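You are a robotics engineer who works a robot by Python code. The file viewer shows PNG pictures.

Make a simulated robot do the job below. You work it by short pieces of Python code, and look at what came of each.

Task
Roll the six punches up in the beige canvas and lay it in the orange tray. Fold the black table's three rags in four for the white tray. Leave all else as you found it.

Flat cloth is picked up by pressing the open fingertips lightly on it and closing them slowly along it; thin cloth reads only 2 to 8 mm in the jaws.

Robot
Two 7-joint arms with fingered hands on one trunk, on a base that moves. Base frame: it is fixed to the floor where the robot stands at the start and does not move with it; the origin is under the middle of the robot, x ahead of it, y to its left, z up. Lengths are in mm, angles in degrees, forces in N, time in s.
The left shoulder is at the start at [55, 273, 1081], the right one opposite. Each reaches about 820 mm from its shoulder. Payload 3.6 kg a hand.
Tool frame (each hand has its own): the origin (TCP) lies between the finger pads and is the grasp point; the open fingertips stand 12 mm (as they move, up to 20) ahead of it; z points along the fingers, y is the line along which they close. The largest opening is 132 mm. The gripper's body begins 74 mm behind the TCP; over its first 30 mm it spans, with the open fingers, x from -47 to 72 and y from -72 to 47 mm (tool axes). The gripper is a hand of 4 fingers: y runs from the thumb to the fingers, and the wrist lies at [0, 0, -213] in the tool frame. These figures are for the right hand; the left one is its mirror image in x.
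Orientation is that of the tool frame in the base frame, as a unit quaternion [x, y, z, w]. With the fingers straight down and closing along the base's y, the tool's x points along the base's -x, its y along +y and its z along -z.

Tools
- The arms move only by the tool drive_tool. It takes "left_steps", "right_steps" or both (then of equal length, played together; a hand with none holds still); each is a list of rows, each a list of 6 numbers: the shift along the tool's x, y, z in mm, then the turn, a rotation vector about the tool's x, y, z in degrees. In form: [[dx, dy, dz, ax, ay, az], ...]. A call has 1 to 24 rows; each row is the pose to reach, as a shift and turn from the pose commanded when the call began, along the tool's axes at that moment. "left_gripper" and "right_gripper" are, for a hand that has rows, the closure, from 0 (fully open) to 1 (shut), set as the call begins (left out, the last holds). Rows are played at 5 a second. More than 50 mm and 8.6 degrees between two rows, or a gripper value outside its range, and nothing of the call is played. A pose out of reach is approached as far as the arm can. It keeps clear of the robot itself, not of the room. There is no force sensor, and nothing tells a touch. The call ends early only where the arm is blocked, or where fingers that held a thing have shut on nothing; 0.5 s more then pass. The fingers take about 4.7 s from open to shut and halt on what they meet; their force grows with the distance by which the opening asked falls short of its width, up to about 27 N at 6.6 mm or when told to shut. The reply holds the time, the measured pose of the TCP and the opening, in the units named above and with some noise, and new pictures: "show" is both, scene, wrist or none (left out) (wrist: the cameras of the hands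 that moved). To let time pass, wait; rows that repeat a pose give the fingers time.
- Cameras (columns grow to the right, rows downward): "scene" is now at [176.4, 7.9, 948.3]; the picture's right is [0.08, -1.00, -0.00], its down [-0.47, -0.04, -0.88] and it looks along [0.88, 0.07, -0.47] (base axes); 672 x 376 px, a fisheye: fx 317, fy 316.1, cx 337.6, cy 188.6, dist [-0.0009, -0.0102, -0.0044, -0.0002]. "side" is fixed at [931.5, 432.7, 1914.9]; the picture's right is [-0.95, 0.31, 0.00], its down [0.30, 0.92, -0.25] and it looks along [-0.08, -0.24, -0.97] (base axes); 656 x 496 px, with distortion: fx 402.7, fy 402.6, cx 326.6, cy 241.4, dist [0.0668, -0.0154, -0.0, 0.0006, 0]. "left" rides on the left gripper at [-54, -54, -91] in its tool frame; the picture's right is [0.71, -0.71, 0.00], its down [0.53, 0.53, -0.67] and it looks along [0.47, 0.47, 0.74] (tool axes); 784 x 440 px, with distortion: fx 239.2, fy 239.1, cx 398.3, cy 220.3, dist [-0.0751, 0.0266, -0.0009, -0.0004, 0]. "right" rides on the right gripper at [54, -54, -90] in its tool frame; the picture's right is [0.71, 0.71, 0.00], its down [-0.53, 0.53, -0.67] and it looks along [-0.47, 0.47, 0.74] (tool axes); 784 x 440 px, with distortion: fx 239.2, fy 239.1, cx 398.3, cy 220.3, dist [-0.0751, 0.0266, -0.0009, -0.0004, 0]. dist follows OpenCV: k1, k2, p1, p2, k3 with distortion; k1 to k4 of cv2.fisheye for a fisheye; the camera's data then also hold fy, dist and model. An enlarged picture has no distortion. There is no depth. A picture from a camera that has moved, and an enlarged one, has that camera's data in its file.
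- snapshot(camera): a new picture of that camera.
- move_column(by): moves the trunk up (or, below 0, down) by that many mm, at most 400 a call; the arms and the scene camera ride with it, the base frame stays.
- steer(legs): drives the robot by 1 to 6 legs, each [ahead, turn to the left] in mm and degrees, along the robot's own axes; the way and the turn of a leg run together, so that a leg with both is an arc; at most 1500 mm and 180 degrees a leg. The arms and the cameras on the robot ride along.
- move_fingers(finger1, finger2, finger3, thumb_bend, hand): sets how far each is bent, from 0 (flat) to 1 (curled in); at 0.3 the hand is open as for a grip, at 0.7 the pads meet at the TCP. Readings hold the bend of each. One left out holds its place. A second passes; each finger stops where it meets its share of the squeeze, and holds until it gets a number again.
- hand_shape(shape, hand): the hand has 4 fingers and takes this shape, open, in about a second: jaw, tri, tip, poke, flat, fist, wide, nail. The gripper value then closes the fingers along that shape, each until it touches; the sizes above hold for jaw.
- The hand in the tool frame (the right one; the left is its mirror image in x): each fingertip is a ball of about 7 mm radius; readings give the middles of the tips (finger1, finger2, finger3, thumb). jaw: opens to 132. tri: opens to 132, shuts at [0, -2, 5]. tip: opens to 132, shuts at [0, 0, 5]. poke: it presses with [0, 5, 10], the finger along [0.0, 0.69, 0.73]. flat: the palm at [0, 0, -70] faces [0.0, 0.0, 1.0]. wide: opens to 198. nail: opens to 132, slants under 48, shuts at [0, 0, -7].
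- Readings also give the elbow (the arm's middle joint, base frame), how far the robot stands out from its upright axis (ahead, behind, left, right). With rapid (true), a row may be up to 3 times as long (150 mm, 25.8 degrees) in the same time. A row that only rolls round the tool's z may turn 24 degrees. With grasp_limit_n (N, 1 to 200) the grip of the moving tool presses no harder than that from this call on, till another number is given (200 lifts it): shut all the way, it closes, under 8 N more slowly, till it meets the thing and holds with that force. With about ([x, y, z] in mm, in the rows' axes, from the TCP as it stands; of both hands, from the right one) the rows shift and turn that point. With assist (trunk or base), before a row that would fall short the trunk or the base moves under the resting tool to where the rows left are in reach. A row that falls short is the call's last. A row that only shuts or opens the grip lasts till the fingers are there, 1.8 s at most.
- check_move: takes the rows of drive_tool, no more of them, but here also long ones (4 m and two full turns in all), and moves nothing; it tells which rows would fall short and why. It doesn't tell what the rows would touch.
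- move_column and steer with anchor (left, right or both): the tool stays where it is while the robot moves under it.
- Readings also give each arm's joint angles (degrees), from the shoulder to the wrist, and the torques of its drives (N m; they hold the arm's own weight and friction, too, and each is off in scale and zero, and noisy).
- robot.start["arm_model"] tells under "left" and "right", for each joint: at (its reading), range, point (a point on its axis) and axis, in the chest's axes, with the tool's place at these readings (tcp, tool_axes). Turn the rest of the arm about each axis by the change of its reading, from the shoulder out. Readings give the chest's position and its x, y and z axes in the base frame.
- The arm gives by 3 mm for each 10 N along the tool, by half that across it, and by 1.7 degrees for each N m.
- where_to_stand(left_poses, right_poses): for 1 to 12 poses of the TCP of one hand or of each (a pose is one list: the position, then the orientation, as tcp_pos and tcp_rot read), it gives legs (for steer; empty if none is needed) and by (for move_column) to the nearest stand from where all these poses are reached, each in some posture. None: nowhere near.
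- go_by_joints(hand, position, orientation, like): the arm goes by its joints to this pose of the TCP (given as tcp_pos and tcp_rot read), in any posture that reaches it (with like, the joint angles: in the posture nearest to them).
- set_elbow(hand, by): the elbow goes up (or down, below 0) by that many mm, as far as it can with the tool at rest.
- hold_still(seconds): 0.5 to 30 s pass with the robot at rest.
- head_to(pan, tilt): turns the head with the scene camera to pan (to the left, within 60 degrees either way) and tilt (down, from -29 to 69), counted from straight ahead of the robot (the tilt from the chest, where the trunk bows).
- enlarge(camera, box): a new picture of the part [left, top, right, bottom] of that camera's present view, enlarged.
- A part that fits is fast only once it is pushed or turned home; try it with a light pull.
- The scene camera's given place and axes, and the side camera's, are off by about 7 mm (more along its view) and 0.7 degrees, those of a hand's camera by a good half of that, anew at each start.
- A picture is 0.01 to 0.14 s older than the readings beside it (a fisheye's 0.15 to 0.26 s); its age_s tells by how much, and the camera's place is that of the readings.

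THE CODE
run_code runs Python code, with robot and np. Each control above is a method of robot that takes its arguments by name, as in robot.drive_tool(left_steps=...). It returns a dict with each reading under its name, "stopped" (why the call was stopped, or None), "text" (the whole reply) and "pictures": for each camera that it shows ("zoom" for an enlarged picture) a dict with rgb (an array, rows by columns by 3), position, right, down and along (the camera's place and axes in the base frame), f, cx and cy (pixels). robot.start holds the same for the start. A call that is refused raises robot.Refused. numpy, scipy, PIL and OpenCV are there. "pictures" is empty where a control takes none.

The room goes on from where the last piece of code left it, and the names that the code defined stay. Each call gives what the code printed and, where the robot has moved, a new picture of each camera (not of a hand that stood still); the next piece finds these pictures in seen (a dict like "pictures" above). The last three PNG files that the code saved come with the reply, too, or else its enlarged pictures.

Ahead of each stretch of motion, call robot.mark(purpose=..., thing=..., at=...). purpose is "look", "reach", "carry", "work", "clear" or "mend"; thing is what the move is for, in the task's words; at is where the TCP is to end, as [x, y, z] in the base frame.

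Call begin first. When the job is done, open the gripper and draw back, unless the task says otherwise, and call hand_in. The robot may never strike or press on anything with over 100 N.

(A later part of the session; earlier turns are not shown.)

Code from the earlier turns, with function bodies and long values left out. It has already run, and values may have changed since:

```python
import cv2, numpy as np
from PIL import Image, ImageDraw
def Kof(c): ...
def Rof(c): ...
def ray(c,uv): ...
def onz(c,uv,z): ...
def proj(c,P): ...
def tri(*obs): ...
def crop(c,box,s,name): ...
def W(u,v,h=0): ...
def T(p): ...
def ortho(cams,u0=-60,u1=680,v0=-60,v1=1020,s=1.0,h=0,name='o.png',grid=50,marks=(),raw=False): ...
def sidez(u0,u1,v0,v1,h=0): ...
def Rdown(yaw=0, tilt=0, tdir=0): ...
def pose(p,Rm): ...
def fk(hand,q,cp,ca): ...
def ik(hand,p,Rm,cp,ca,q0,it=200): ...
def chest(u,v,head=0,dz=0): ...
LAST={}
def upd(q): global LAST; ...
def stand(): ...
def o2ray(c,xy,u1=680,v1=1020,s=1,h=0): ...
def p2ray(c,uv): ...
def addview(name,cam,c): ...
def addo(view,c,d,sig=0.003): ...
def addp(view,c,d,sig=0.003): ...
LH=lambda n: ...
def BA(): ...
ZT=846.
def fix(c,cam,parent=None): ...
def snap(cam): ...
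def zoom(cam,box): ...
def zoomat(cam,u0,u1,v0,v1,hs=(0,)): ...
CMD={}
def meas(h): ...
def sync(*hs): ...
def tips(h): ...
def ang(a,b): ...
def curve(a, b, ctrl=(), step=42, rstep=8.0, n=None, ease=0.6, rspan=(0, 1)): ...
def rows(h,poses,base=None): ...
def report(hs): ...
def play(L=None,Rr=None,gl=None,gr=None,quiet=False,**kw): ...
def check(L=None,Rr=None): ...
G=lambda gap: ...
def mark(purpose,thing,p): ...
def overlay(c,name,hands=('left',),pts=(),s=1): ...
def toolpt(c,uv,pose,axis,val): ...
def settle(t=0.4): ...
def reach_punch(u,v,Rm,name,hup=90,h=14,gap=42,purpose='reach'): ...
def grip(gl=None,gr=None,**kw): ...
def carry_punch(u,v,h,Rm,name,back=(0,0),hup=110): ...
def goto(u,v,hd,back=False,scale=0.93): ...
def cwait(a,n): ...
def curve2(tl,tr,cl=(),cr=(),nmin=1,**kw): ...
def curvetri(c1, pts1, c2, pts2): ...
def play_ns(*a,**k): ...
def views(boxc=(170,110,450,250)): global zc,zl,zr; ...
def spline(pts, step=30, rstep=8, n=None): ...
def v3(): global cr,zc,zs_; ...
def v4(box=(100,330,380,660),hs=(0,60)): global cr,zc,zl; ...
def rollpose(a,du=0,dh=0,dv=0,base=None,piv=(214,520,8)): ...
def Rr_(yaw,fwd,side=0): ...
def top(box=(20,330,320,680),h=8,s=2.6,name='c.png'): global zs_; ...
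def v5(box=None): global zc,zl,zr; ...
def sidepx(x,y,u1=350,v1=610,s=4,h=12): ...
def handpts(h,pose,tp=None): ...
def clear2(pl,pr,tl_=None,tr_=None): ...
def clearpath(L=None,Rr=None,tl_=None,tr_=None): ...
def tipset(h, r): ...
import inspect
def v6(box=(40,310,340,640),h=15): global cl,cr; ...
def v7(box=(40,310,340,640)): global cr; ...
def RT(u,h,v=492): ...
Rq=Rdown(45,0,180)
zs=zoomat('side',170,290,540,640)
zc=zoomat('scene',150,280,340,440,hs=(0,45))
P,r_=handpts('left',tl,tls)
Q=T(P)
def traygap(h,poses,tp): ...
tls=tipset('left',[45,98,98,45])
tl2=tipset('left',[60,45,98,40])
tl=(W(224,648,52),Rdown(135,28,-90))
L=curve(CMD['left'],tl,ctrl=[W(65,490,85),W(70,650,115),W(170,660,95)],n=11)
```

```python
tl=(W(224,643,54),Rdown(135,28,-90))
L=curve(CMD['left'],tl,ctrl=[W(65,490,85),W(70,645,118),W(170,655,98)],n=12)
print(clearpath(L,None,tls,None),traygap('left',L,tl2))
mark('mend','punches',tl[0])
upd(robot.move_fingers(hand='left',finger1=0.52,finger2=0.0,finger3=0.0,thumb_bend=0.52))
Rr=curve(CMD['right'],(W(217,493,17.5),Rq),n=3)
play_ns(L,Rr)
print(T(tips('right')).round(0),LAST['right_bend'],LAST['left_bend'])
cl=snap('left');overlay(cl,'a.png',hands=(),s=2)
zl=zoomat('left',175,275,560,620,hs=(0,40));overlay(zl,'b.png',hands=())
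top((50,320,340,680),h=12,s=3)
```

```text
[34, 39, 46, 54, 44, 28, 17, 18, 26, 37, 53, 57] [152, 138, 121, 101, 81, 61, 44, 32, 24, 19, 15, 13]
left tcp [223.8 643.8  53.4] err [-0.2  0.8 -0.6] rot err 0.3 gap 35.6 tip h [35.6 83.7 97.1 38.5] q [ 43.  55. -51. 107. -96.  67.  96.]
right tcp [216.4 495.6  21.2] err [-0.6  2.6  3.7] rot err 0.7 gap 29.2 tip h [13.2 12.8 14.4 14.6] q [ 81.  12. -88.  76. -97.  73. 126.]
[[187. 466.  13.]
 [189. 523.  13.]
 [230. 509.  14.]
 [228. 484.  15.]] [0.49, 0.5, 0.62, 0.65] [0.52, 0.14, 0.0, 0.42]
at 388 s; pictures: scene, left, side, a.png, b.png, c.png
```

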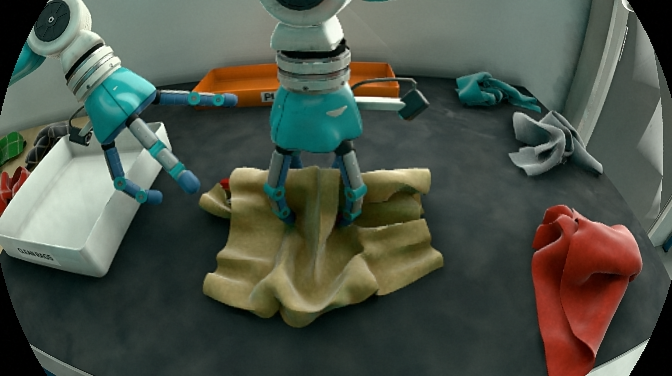

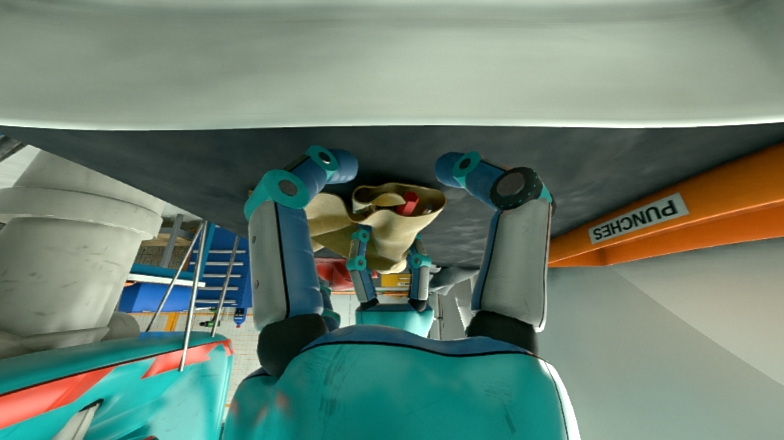

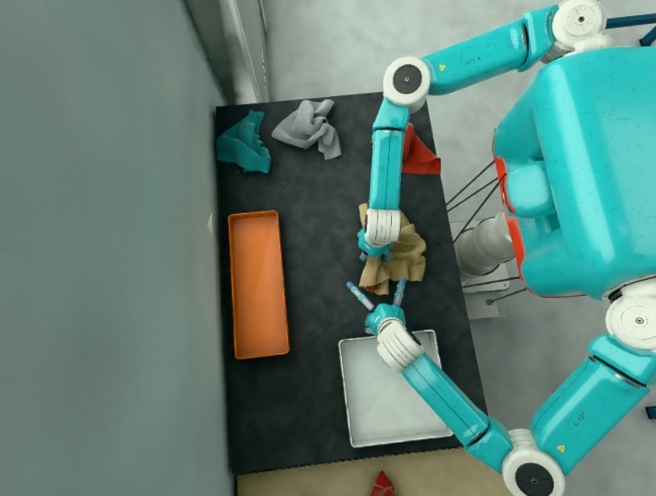

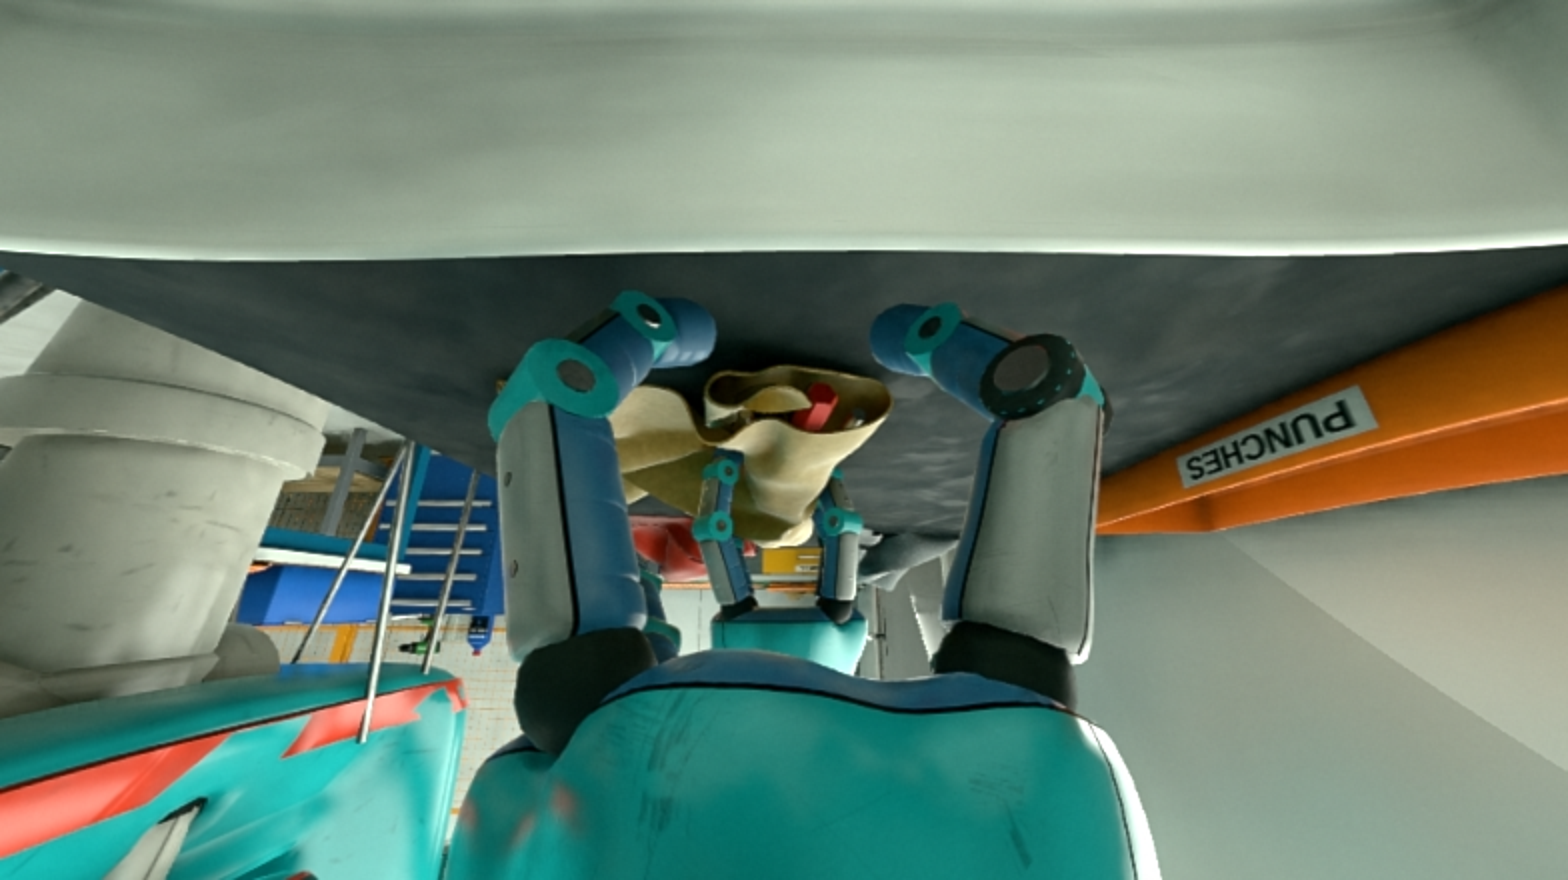

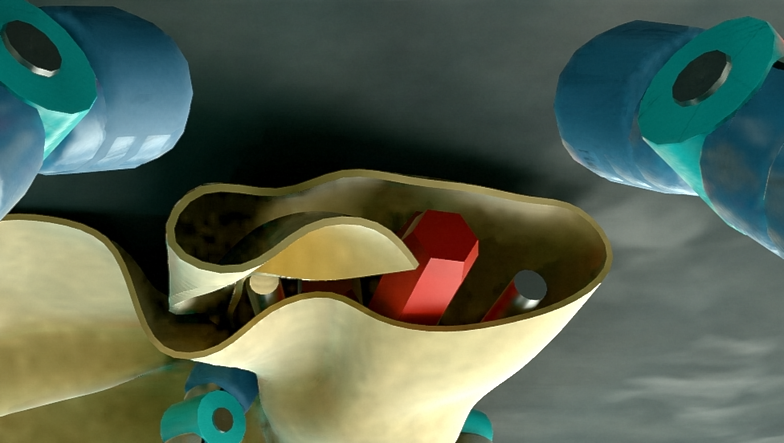

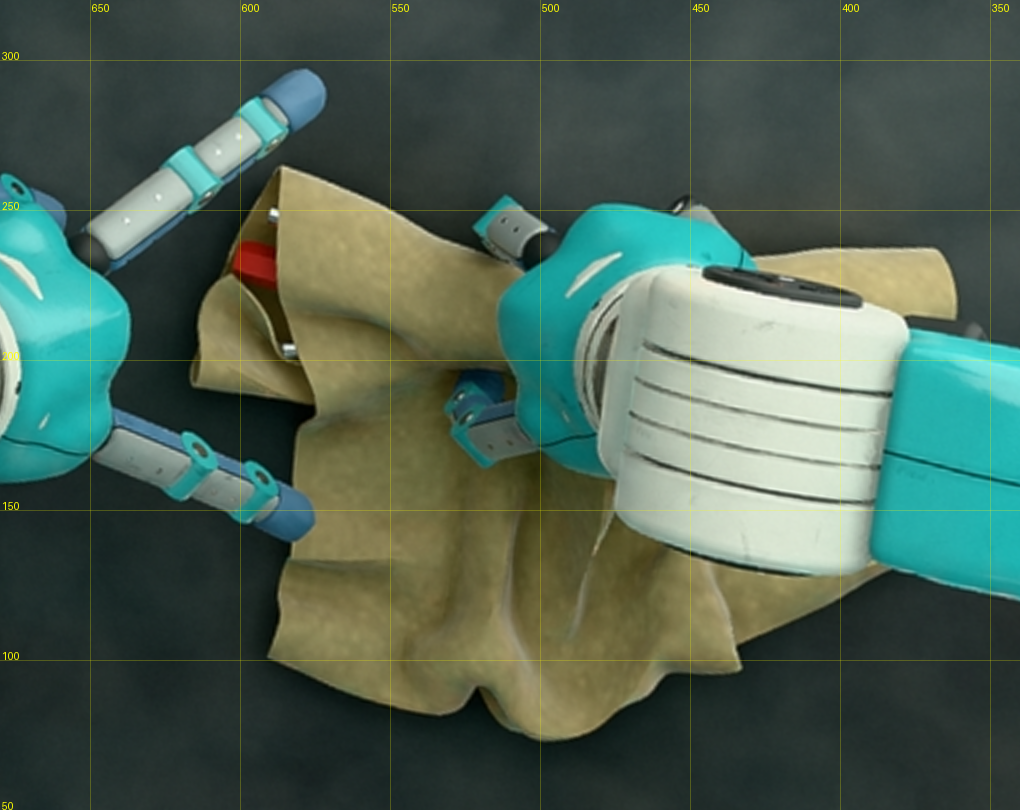

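```python
zl=zoom('left',[335,175,465,275])
def bright(c,name,g=0.55,s=2,rot=True):
    a=(255*(c['rgb']/255.)**g).astype(np.uint8)
    if rot:a=a[::-1,::-1]
    im=Image.fromarray(a);im.resize((im.width*s,im.height*s),Image.BICUBIC).save(name)
bright(zl,'a.png',0.7)
zl2=zoom('left',[350,178,450,228]);bright(zl2,'b.png',0.45)
zc=zoomat('scene',120,280,360,630,hs=(0,60));bright(zc,'c.png',0.9,2,False)
print(zl['rgb'].shape,zl2['rgb'].shape,T(zl['position']))
```

```text
(443, 784, 3) (443, 784, 3) [223.2 757.1  97.6]
at 388 s; pictures: a.png, b.png, c.png
```

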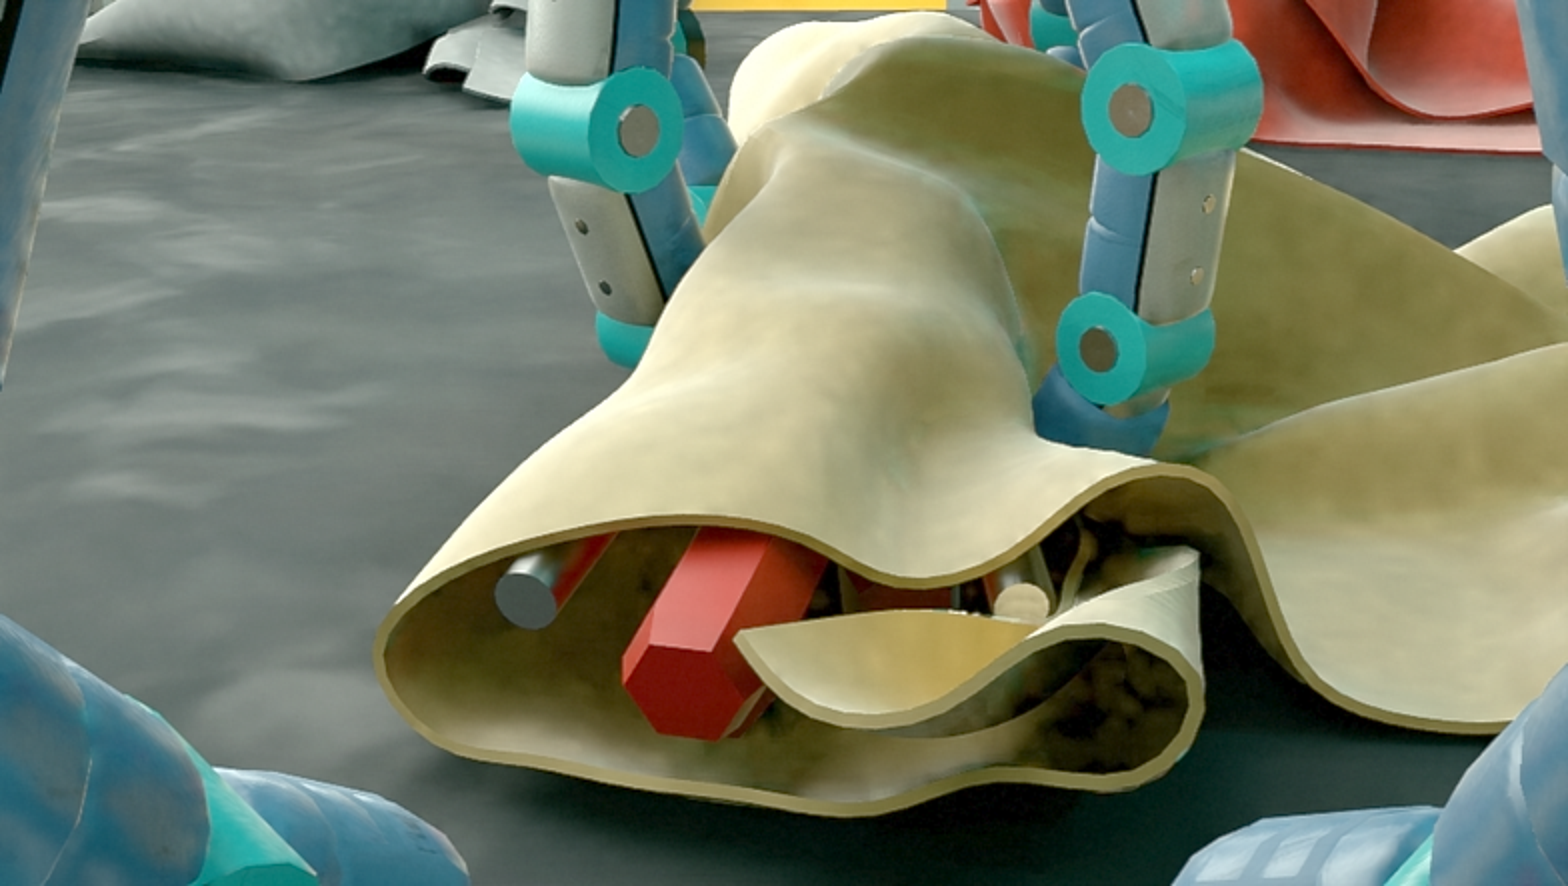

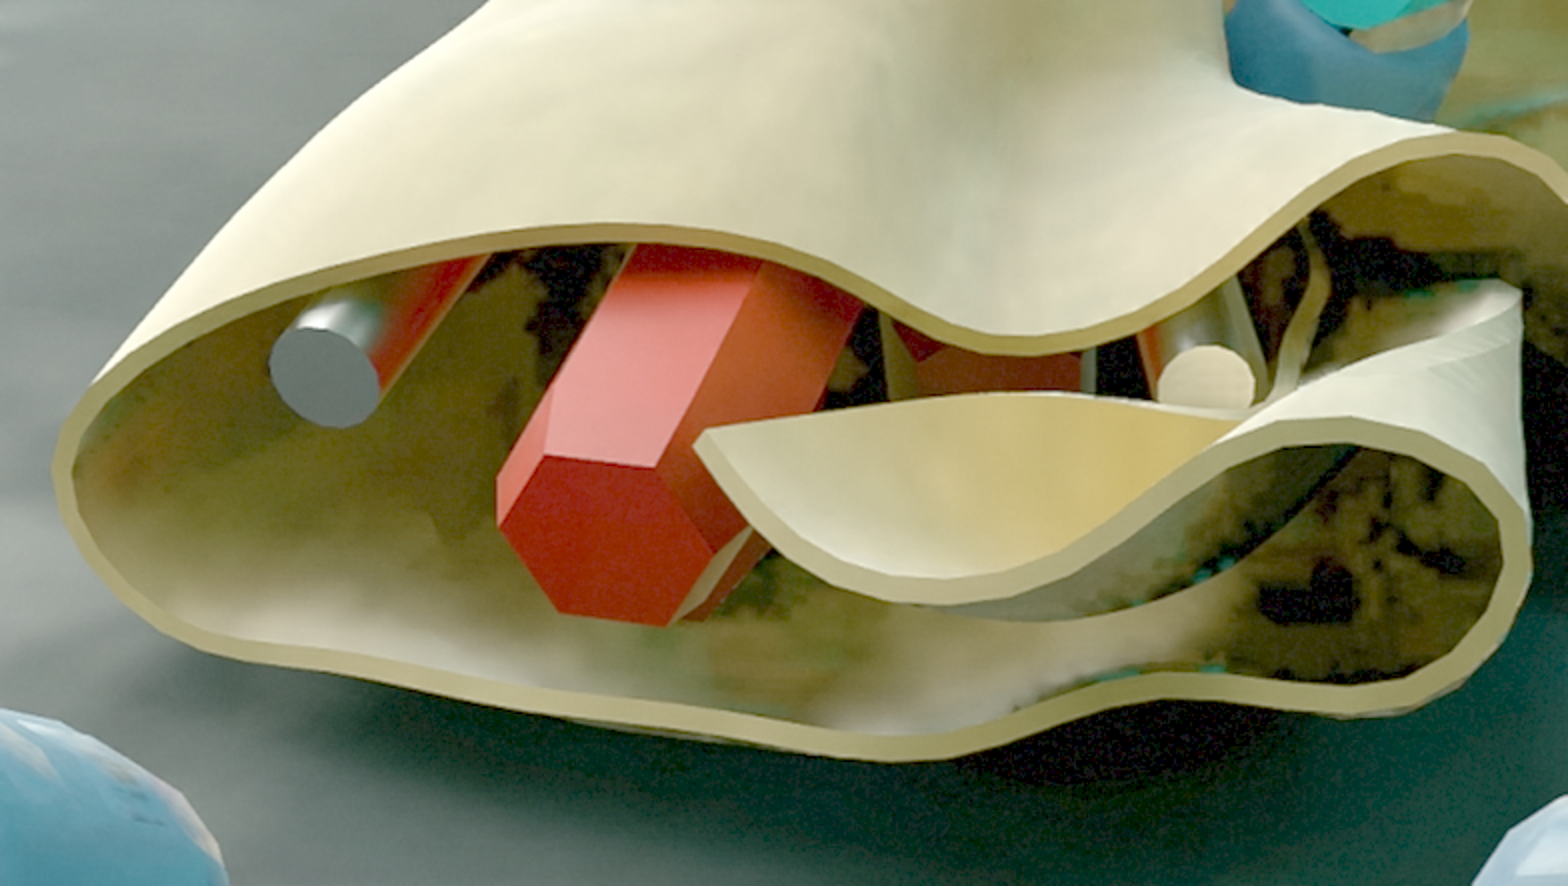

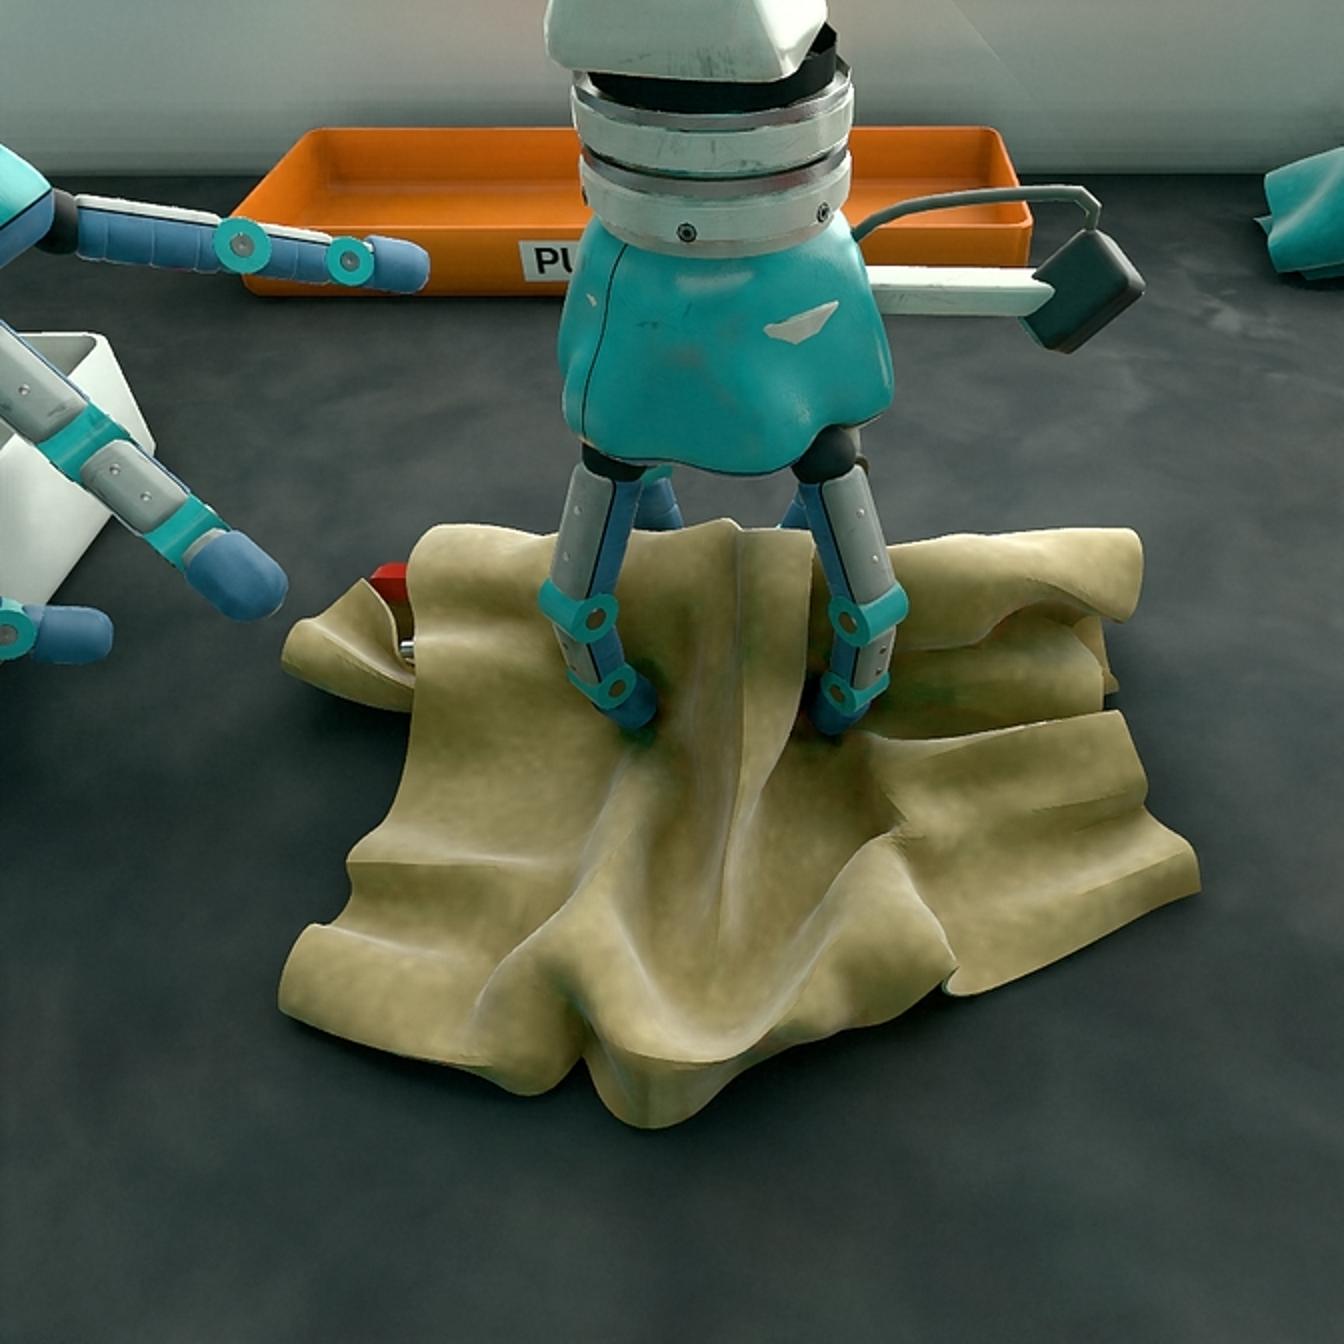

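```python
zs=zoomat('side',170,290,540,640)
def px_side(u,v,h=12): return proj(zs,W(u,v,h)[None])[0]
H,Wd=zl2['rgb'].shape[:2]
def lp(x,y): return (Wd-1-x/2,H-1-y/2)
for nm,(u,v),(x,y) in(('B',(235.5,600.7),(606,540)),('A',(249,590.3),(325,378)),('D',(203.4,585.8),(1206,388))):
    r=tri([zs,zl2],[px_side(u,v),lp(x,y)]) if 'cams' in inspect.signature(tri).parameters else None
    print(nm,r)
```

```text
B None
A None
D None
at 388 s; pictures: 861_zoom.png
```

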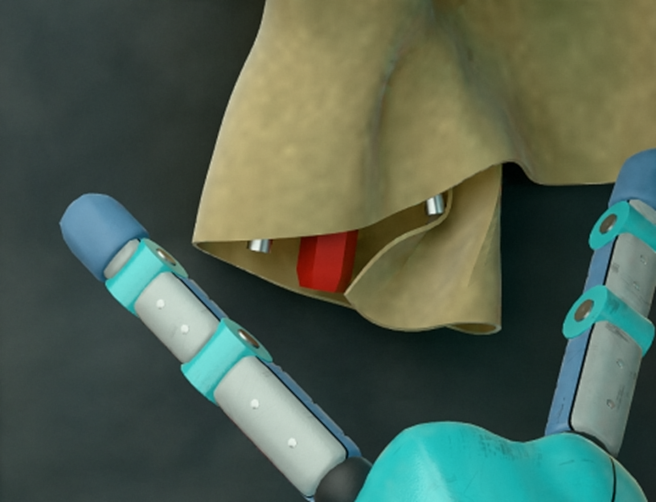

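```python
for nm,ps,(x,y) in(('B',(323,289),(606,540)),('A',(258,251),(325,378)),('D',(436,213),(1206,388))):
    p,e=tri((zs,ps),(zl2,lp(x,y)));print(nm,T(p).round(1),e)
for h in (10,12,14): print(h,T(onz(zl2,lp(1000,400),ZT+h)) if True else '')
tls=tipset('left',[10,98,98,10])
for lean in (25,30,35,40):
    Rl=Rdown(135,lean,-90);o=[]
    for v in (625,590,575,565,555):
        p=(W(222,v+0,20),Rl);c=clear2(p,meas('right'),tls,None)
        o.append((v,int(c[0]),traygap('left',[p],tls)[0]))
    print(lean,o,T(p[0]+Rl.apply(np.array(tls))).round(0).tolist())
    Q=T(handpts('left',p,tls)[0]);print('   low pts',Q[np.argsort(Q[:,2])[:6]].round(0).tolist())
```

```text
B [234.3 602.4  23.6] [1.1, 1.1]
A [248.9 591.6  27. ] [1.6, 1.6]
D [204.9 587.   24.8] [0.4, 0.4]
10 [212.9 554.2  10. ]
12 [213.2 558.8  12. ]
14 [213.4 563.4  14. ]
25 [(625, 25, 5), (590, 6, 7), (575, 0, 16), (565, -2, 23), (555, -6, 32)] [[215.0, 559.0, 12.0], [153.0, 496.0, 58.0], [291.0, 496.0, 58.0], [229.0, 559.0, 12.0]]
   low pts [[215.0, 559.0, 12.0], [229.0, 559.0, 12.0], [233.0, 565.0, 15.0], [211.0, 565.0, 15.0], [206.0, 571.0, 17.0], [238.0, 571.0, 17.0]]
30 [(625, 29, -4), (590, 9, -3), (575, 3, 6), (565, 0, 14), (555, -4, 23)] [[215.0, 558.0, 12.0], [153.0, 500.0, 63.0], [291.0, 500.0, 63.0], [229.0, 558.0, 12.0]]
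   low pts [[215.0, 558.0, 12.0], [229.0, 558.0, 12.0], [233.0, 564.0, 14.0], [211.0, 564.0, 14.0], [206.0, 570.0, 16.0], [238.0, 570.0, 16.0]]
35 [(625, 33, -15), (590, 13, -14), (575, 6, -1), (565, 3, 8), (555, -1, 17)] [[215.0, 558.0, 12.0], [153.0, 504.0, 68.0], [291.0, 504.0, 68.0], [229.0, 558.0, 12.0]]
   low pts [[215.0, 558.0, 12.0], [229.0, 558.0, 12.0], [233.0, 564.0, 13.0], [211.0, 564.0, 13.0], [206.0, 570.0, 14.0], [238.0, 570.0, 14.0]]
40 [(625, 38, -20), (590, 16, -20), (575, 10, -5), (565, 6, 4), (555, 1, 14)] [[215.0, 557.0, 11.0], [153.0, 508.0, 72.0], [291.0, 508.0, 72.0], [229.0, 557.0, 11.0]]
   low pts [[215.0, 557.0, 11.0], [229.0, 557.0, 11.0], [233.0, 563.0, 12.0], [211.0, 563.0, 12.0], [206.0, 569.0, 13.0], [238.0, 569.0, 13.0]]
at 388 s; pictures: none, as the robot has not moved
```

```python
zc=zoomat('scene',180,270,565,625,hs=(0,40));bright(zc,'a.png',0.8,1,False)
print(T(zc['position']))
for h in (8,14,20,26): print(h,proj(zc,W(204.9,587,h)[None])[0].round(0),proj(zc,W(234.3,602.4,h)[None])[0].round(0))
for n_,t in enumerate(tips('left')): print(n_,T(t).round(1),proj(zc,t[None])[0].round(0))
```

```text
[-29.2 469.8 245.6]
8 [422. 463.] [374. 334.]
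14 [412. 435.] [364. 306.]
20 [402. 406.] [355. 278.]
26 [392. 377.] [345. 249.]
0 [197.7 664.5  35.6] [-188.  365.]
1 [162.4 590.4  83.7] [138. 265.]
2 [294.3 588.1  97.1] [ 427. -349.]
3 [249.  663.1  38.5] [-34. 130.]
at 388 s; pictures: a.png
```

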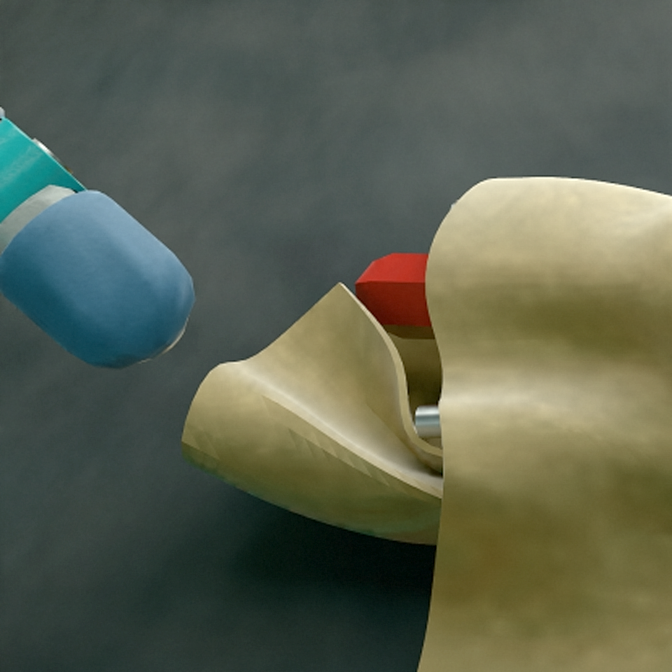

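```python
def LP(u,v,h,lean):
    Rl=Rdown(135,lean,-90);mid=Rl.apply(np.mean(np.array(tls)[[0,3]],0));return (W(u,v,h)-mid,Rl)
L0=curve(CMD['left'],LP(224.5,618,22.5,29),n=8,ease=0.3)
L1=[LP(224.5-5*s,618-50*s,22.5-0.5*s,29+8*s) for s in np.linspace(0,1,11)[1:]]
print(clearpath(L0+L1,None,tls,None),traygap('left',L0+L1,tls));check(L0+L1)
mark('mend','punches',L0[-1][0])
upd(robot.move_fingers(hand='left',finger1=0.72,thumb_bend=0.72))
play_ns(L0,None)
print(LAST['left_bend'],T(tips('left')).round(1))
zl=zoom('left',[320,150,480,290]);overlay(zl,'a.png',hands=('left',))
zc=zoomat('scene',180,270,555,645,hs=(0,40));overlay(zc,'b.png',hands=('left',))
top((160,290,540,680),h=18,s=6)
```

```text
[53, 49, 45, 41, 37, 33, 30, 26, 24, 22, 20, 19, 18, 17, 16, 15, 14, 13] [26, 27, 24, 20, 17, 14, 11, 8, 6, 4, 2, 1, 0, 0, 0, 2, 4, 8]
every row is in reach
left fingertips at the last pose, as now bent (base frame): [[728.0, 339.0, 856.0], [680.0, 282.0, 915.0], [809.0, 255.0, 928.0], [778.0, 329.0, 858.0]]
left tcp [224.4 615.2  30.5] err [-0.1  0.8 -0.1] rot err 0.3 gap 0.0 tip h [23.5 76.  75.3 25.4] q [  43.   50.  -54.  104. -100.   65.   97.]
[0.68, 0.0, 0.0, 0.72] [[217.5 618.8  23.5]
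 [154.  559.8  76. ]
 [294.7 560.1  75.3]
 [227.9 615.3  25.4]]
at 392 s; pictures: scene, left, side, a.png, b.png, c.png
```

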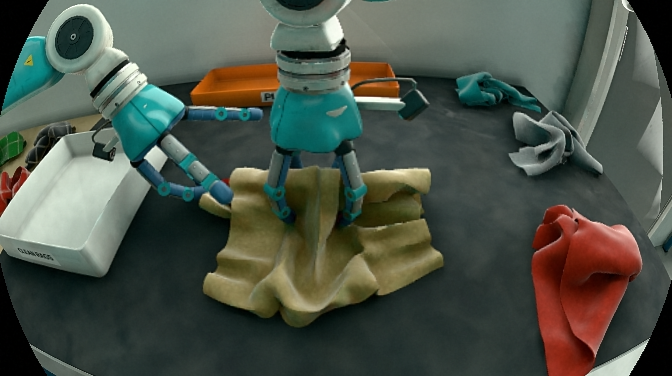

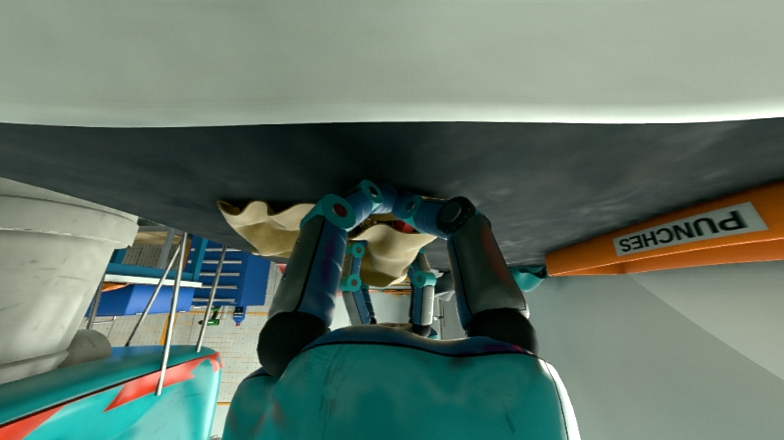

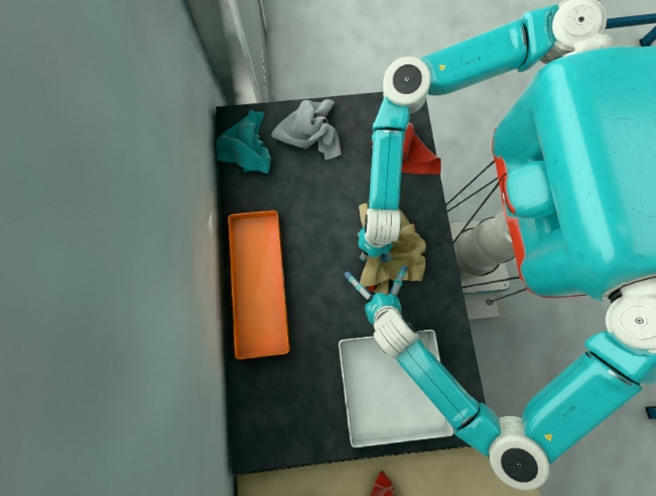

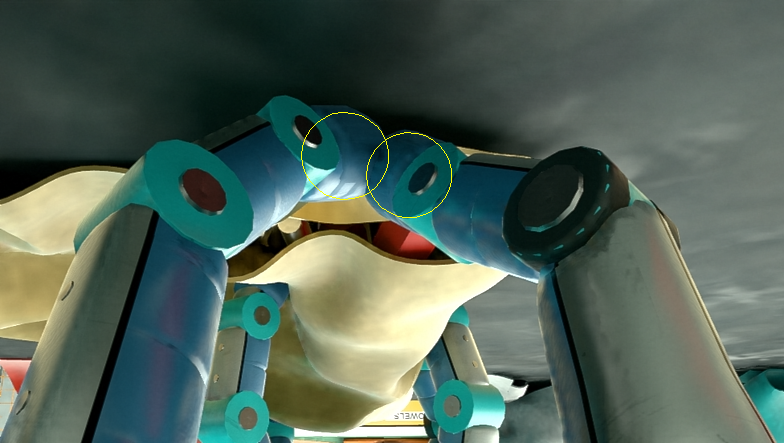

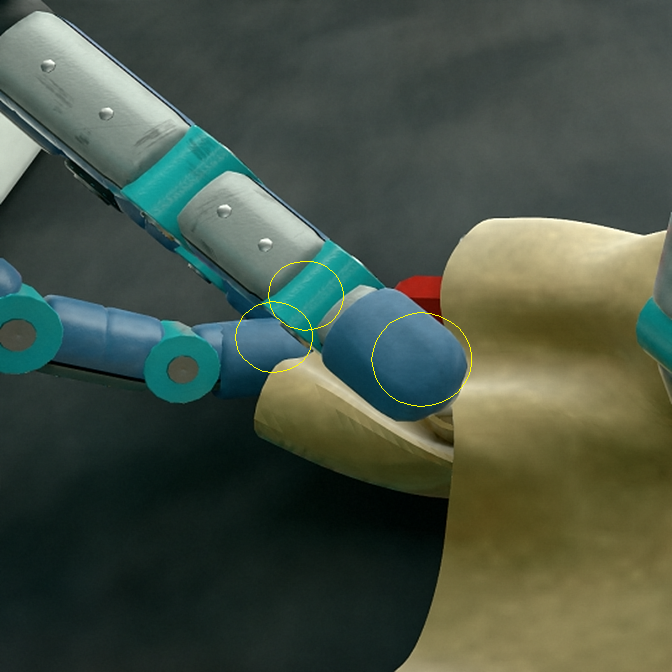

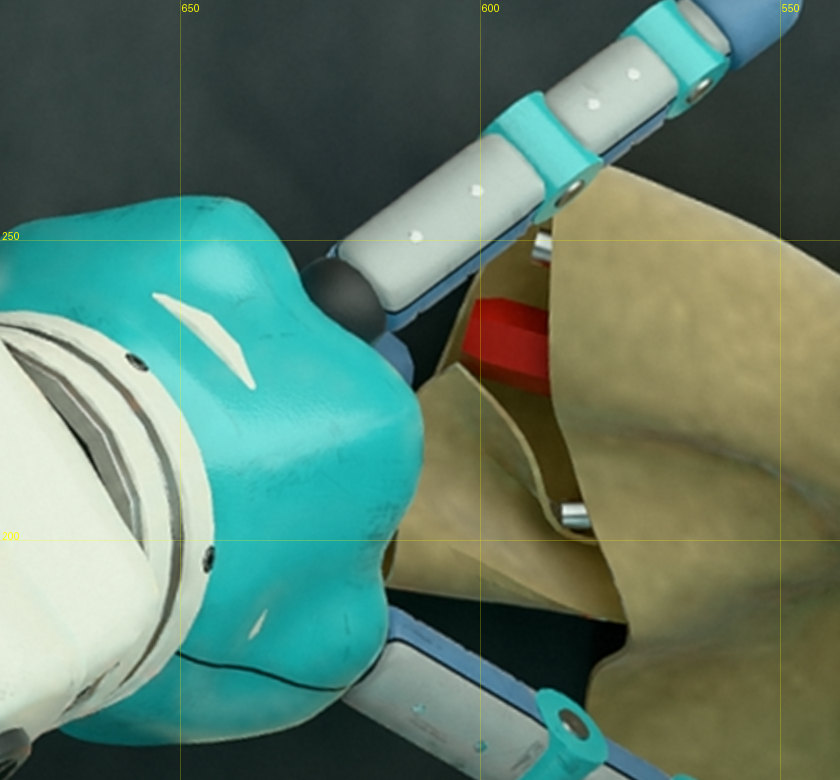

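```python
vs=np.linspace(618,570,11)[1:]
L1=[LP(np.interp(v,[570,592,610,618],[220,224,228,226]),v,21,np.interp(v,[570,595,618],[33,29,29])) for v in vs]
print(clearpath(L1,None,tls,None),traygap('left',L1,tls))
mark('mend','punches',L1[-1][0])
play_ns(L1,None)
report(['right'])
print(LAST['left_bend'],T(tips('left')).round(1),LAST['left_joint torques'],LAST['right_bend'])
zl=zoom('left',[320,150,480,290]);bright(zl,'a.png',0.7,1)
zc=zoomat('scene',120,280,360,630,hs=(0,60));bright(zc,'b.png',0.9,2,False)
top((100,320,340,680),h=18,s=3)
```

```text
[21, 17, 15, 14, 13, 13, 12, 11, 11, 10] [6, 6, 6, 6, 6, 6, 7, 8, 10, 12]
left tcp [219.8 569.1  29.2] err [-0.2  2.1 -0.2] rot err 0.3 gap 0.0 tip h [22.  78.5 77.6 24.3] q [  43.   45.  -54.  104. -102.   63.  100.]
right tcp [216.2 494.6  21.1] err [-0.8  1.6  3.6] rot err 0.7 gap 28.8 tip h [13.1 13.4 14.2 14.9] q [ 81.  12. -88.  76. -97.  73. 126.]
[0.69, 0.0, 0.0, 0.72] [[212.9 572.3  22. ]
 [149.5 517.   78.5]
 [290.1 517.3  77.6]
 [222.2 569.5  24.3]] [15.04, 3.46, 6.93, 2.85, 0.66, -0.8, 0.13] [0.49, 0.5, 0.62, 0.65]
at 394 s; pictures: scene, left, side, a.png, b.png, c.png
```

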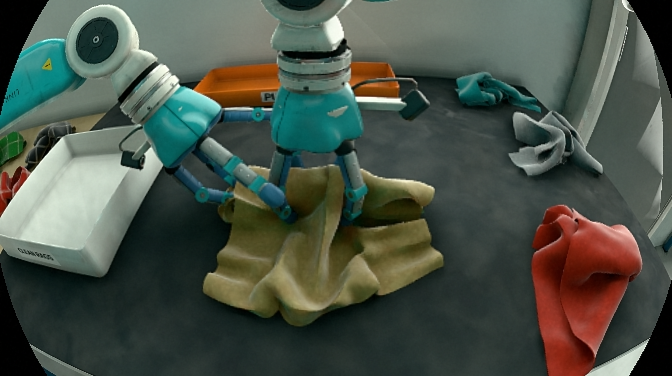

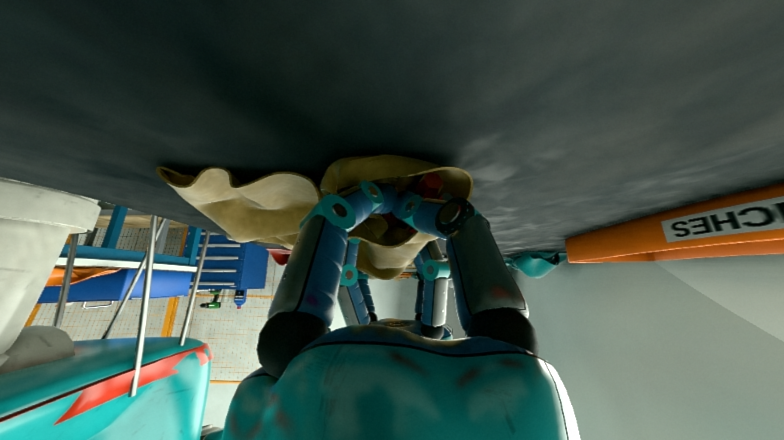

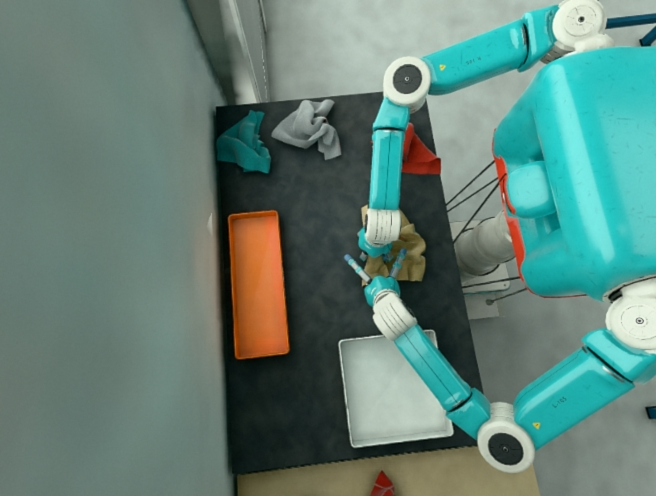

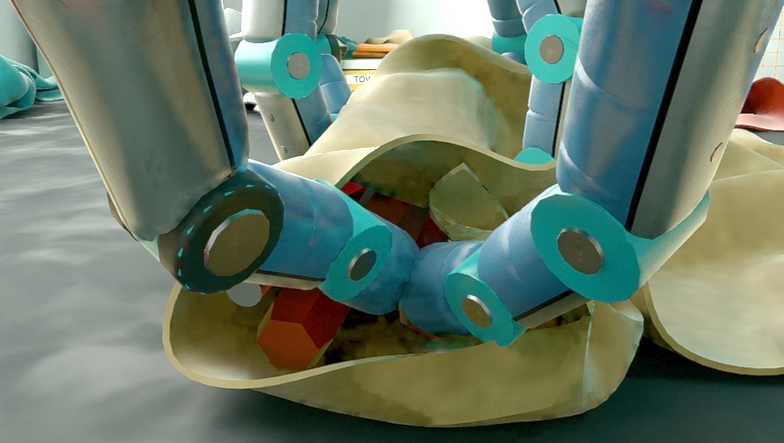

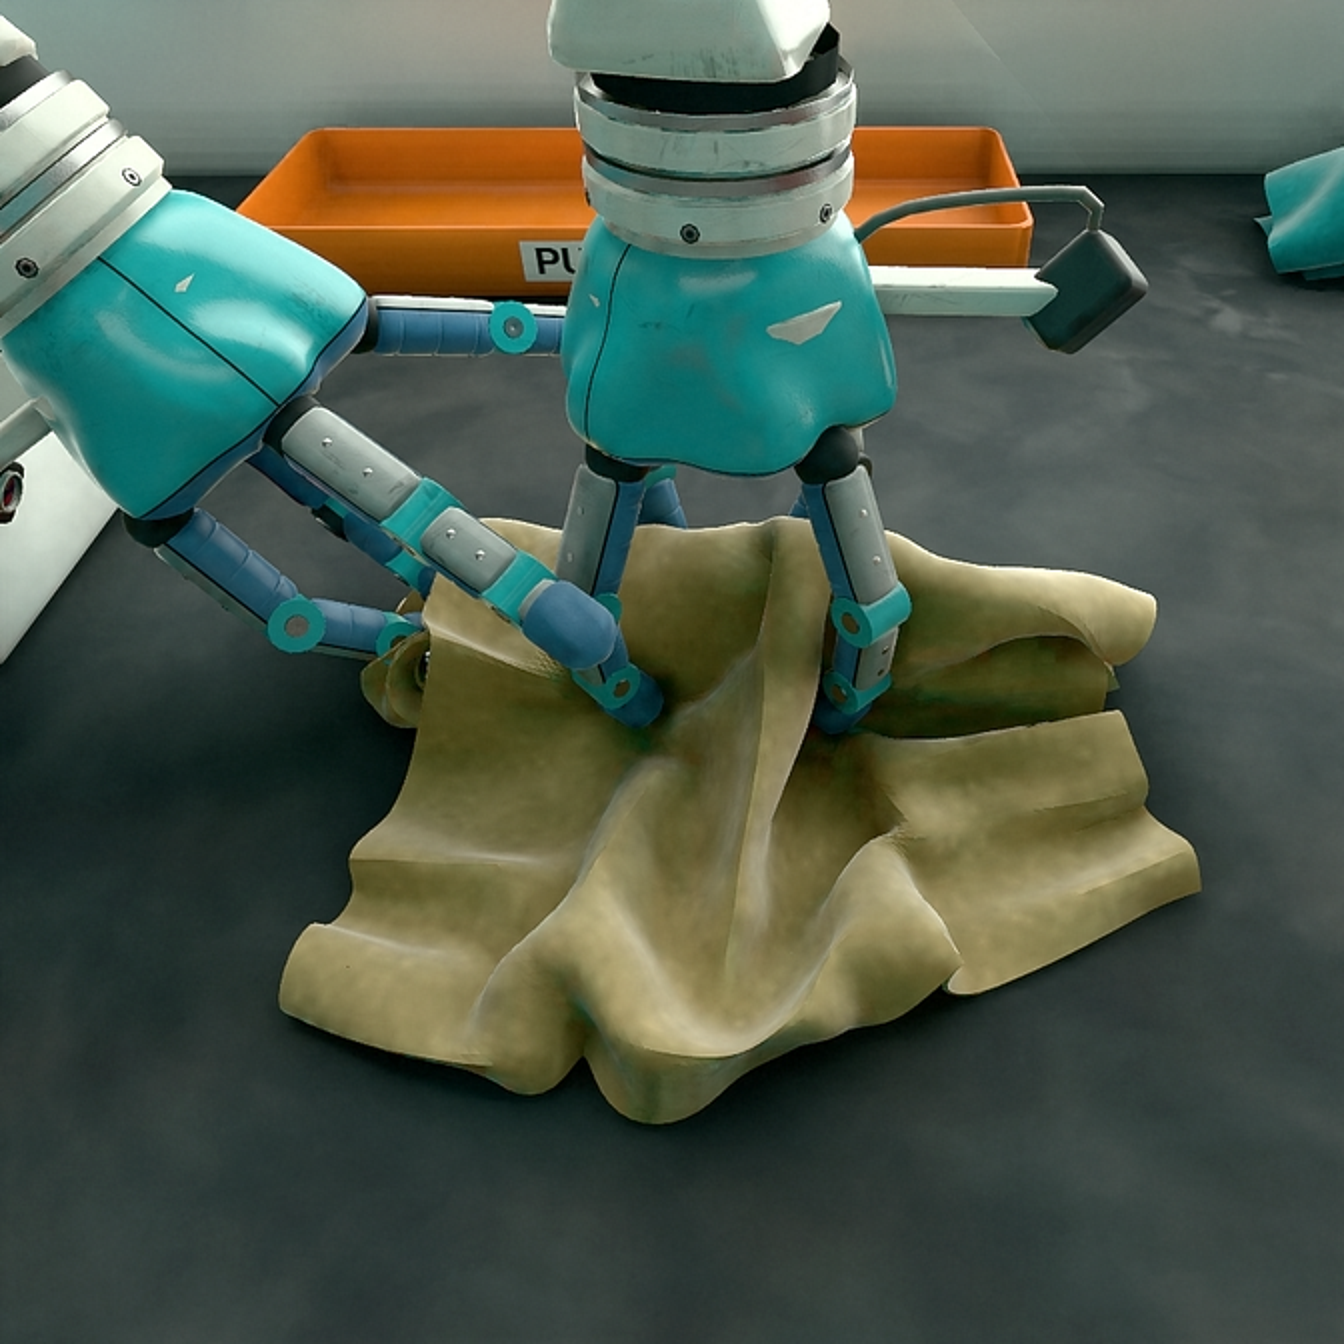

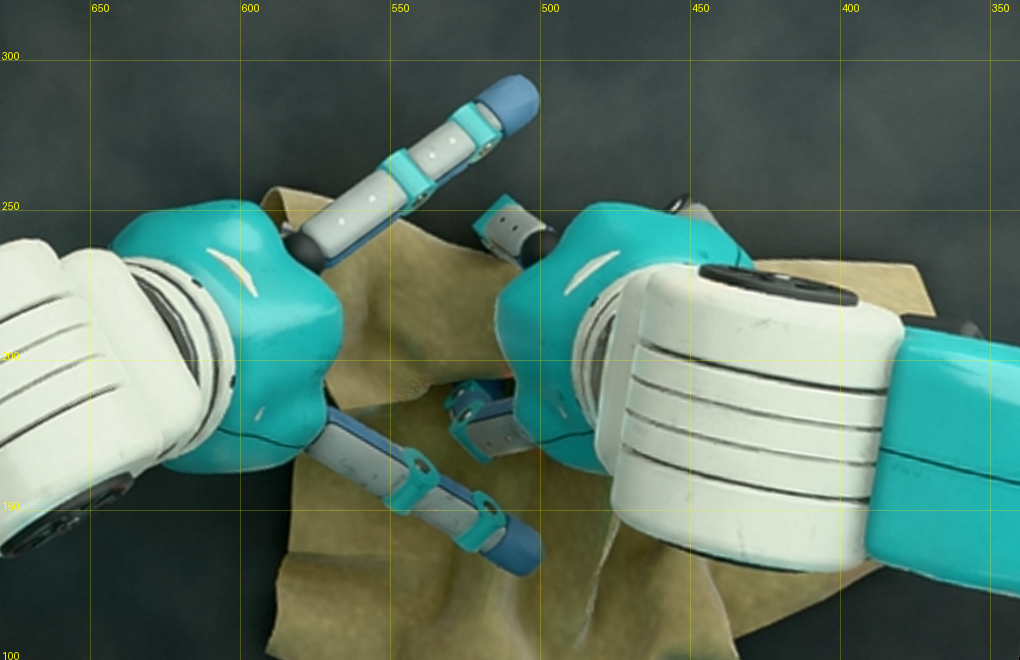

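```python
zl=zoom('left',[350,150,480,240]);bright(zl,'a.png',0.55,2)
print(T(zl['position']),zl['f'])
```

```text
[219.3 685.7  63.7] 1163.1
at 394 s; pictures: a.png
```

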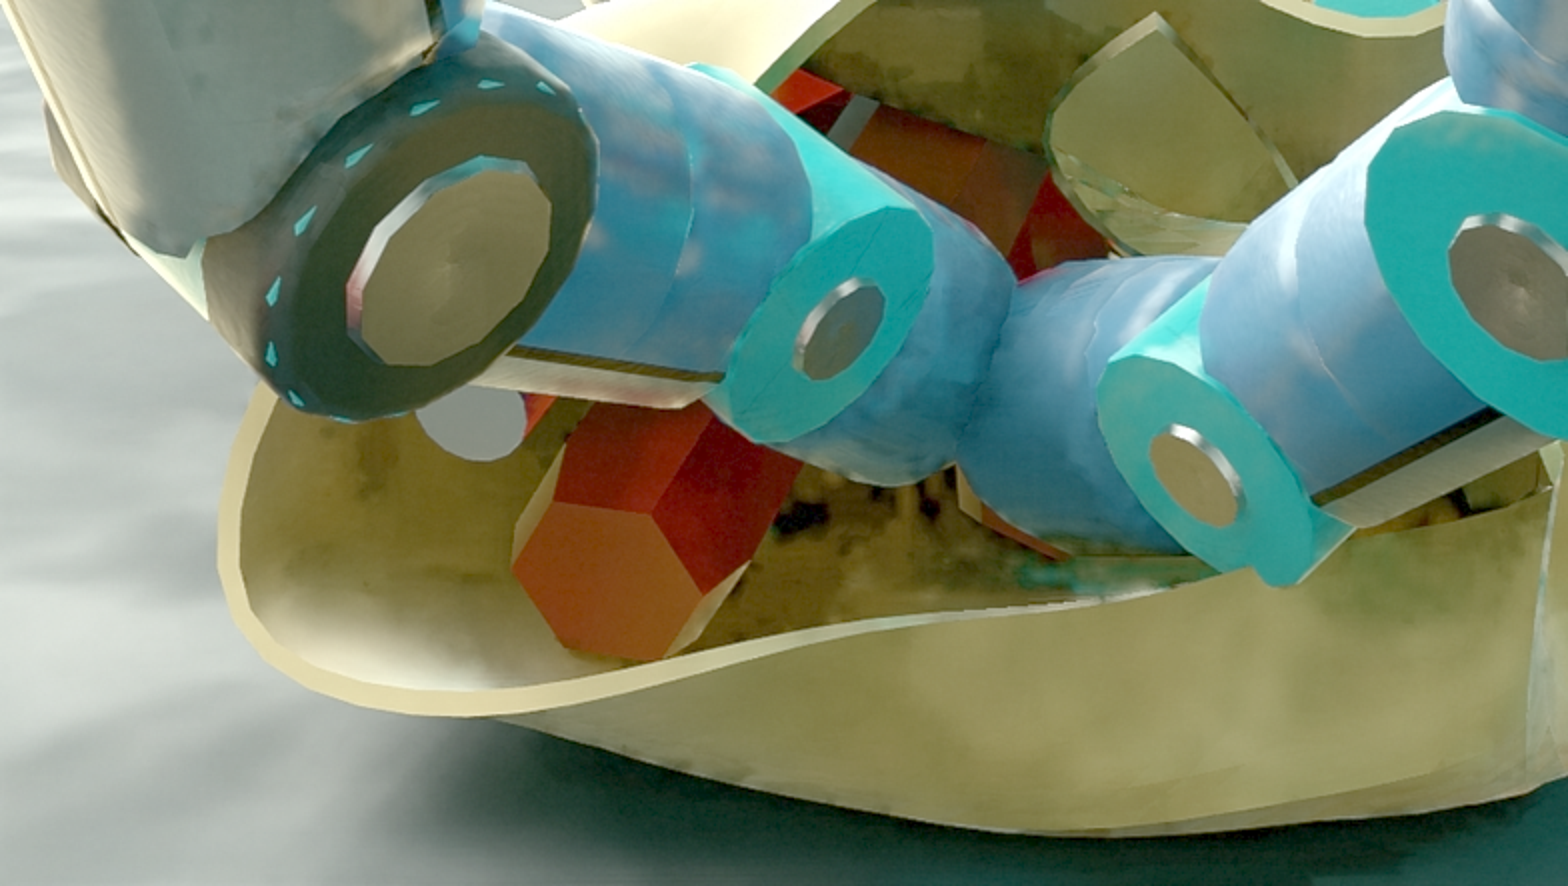

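```python
def bysize(c,x,y,px,size):
    H,Wd=c['rgb'].shape[:2];d=ray(c,(Wd-1-x/2,H-1-y/2))[0];z=size*c['f']/(px/2)
    return T(c['position']+d*z/(d@np.array(c['along']))).round(1)
zB=(W(234.3,602.4,23.6)-zl2['position'])@np.array(zl2['along']);sB=218/2*zB/zl2['f']
zA=(W(248.9,591.6,27)-zl2['position'])@np.array(zl2['along']);sA=107/2*zA/zl2['f']
print(sB,sA)
print('B',bysize(zl,610,582,194,sB),'A',bysize(zl,471,408,113,sA))
```

```text
9.972615143621471 5.154996097474305
B [237.2 575.4  13.7] A [241.5 585.8  27. ]
at 394 s; pictures: none, as the robot has not moved
```

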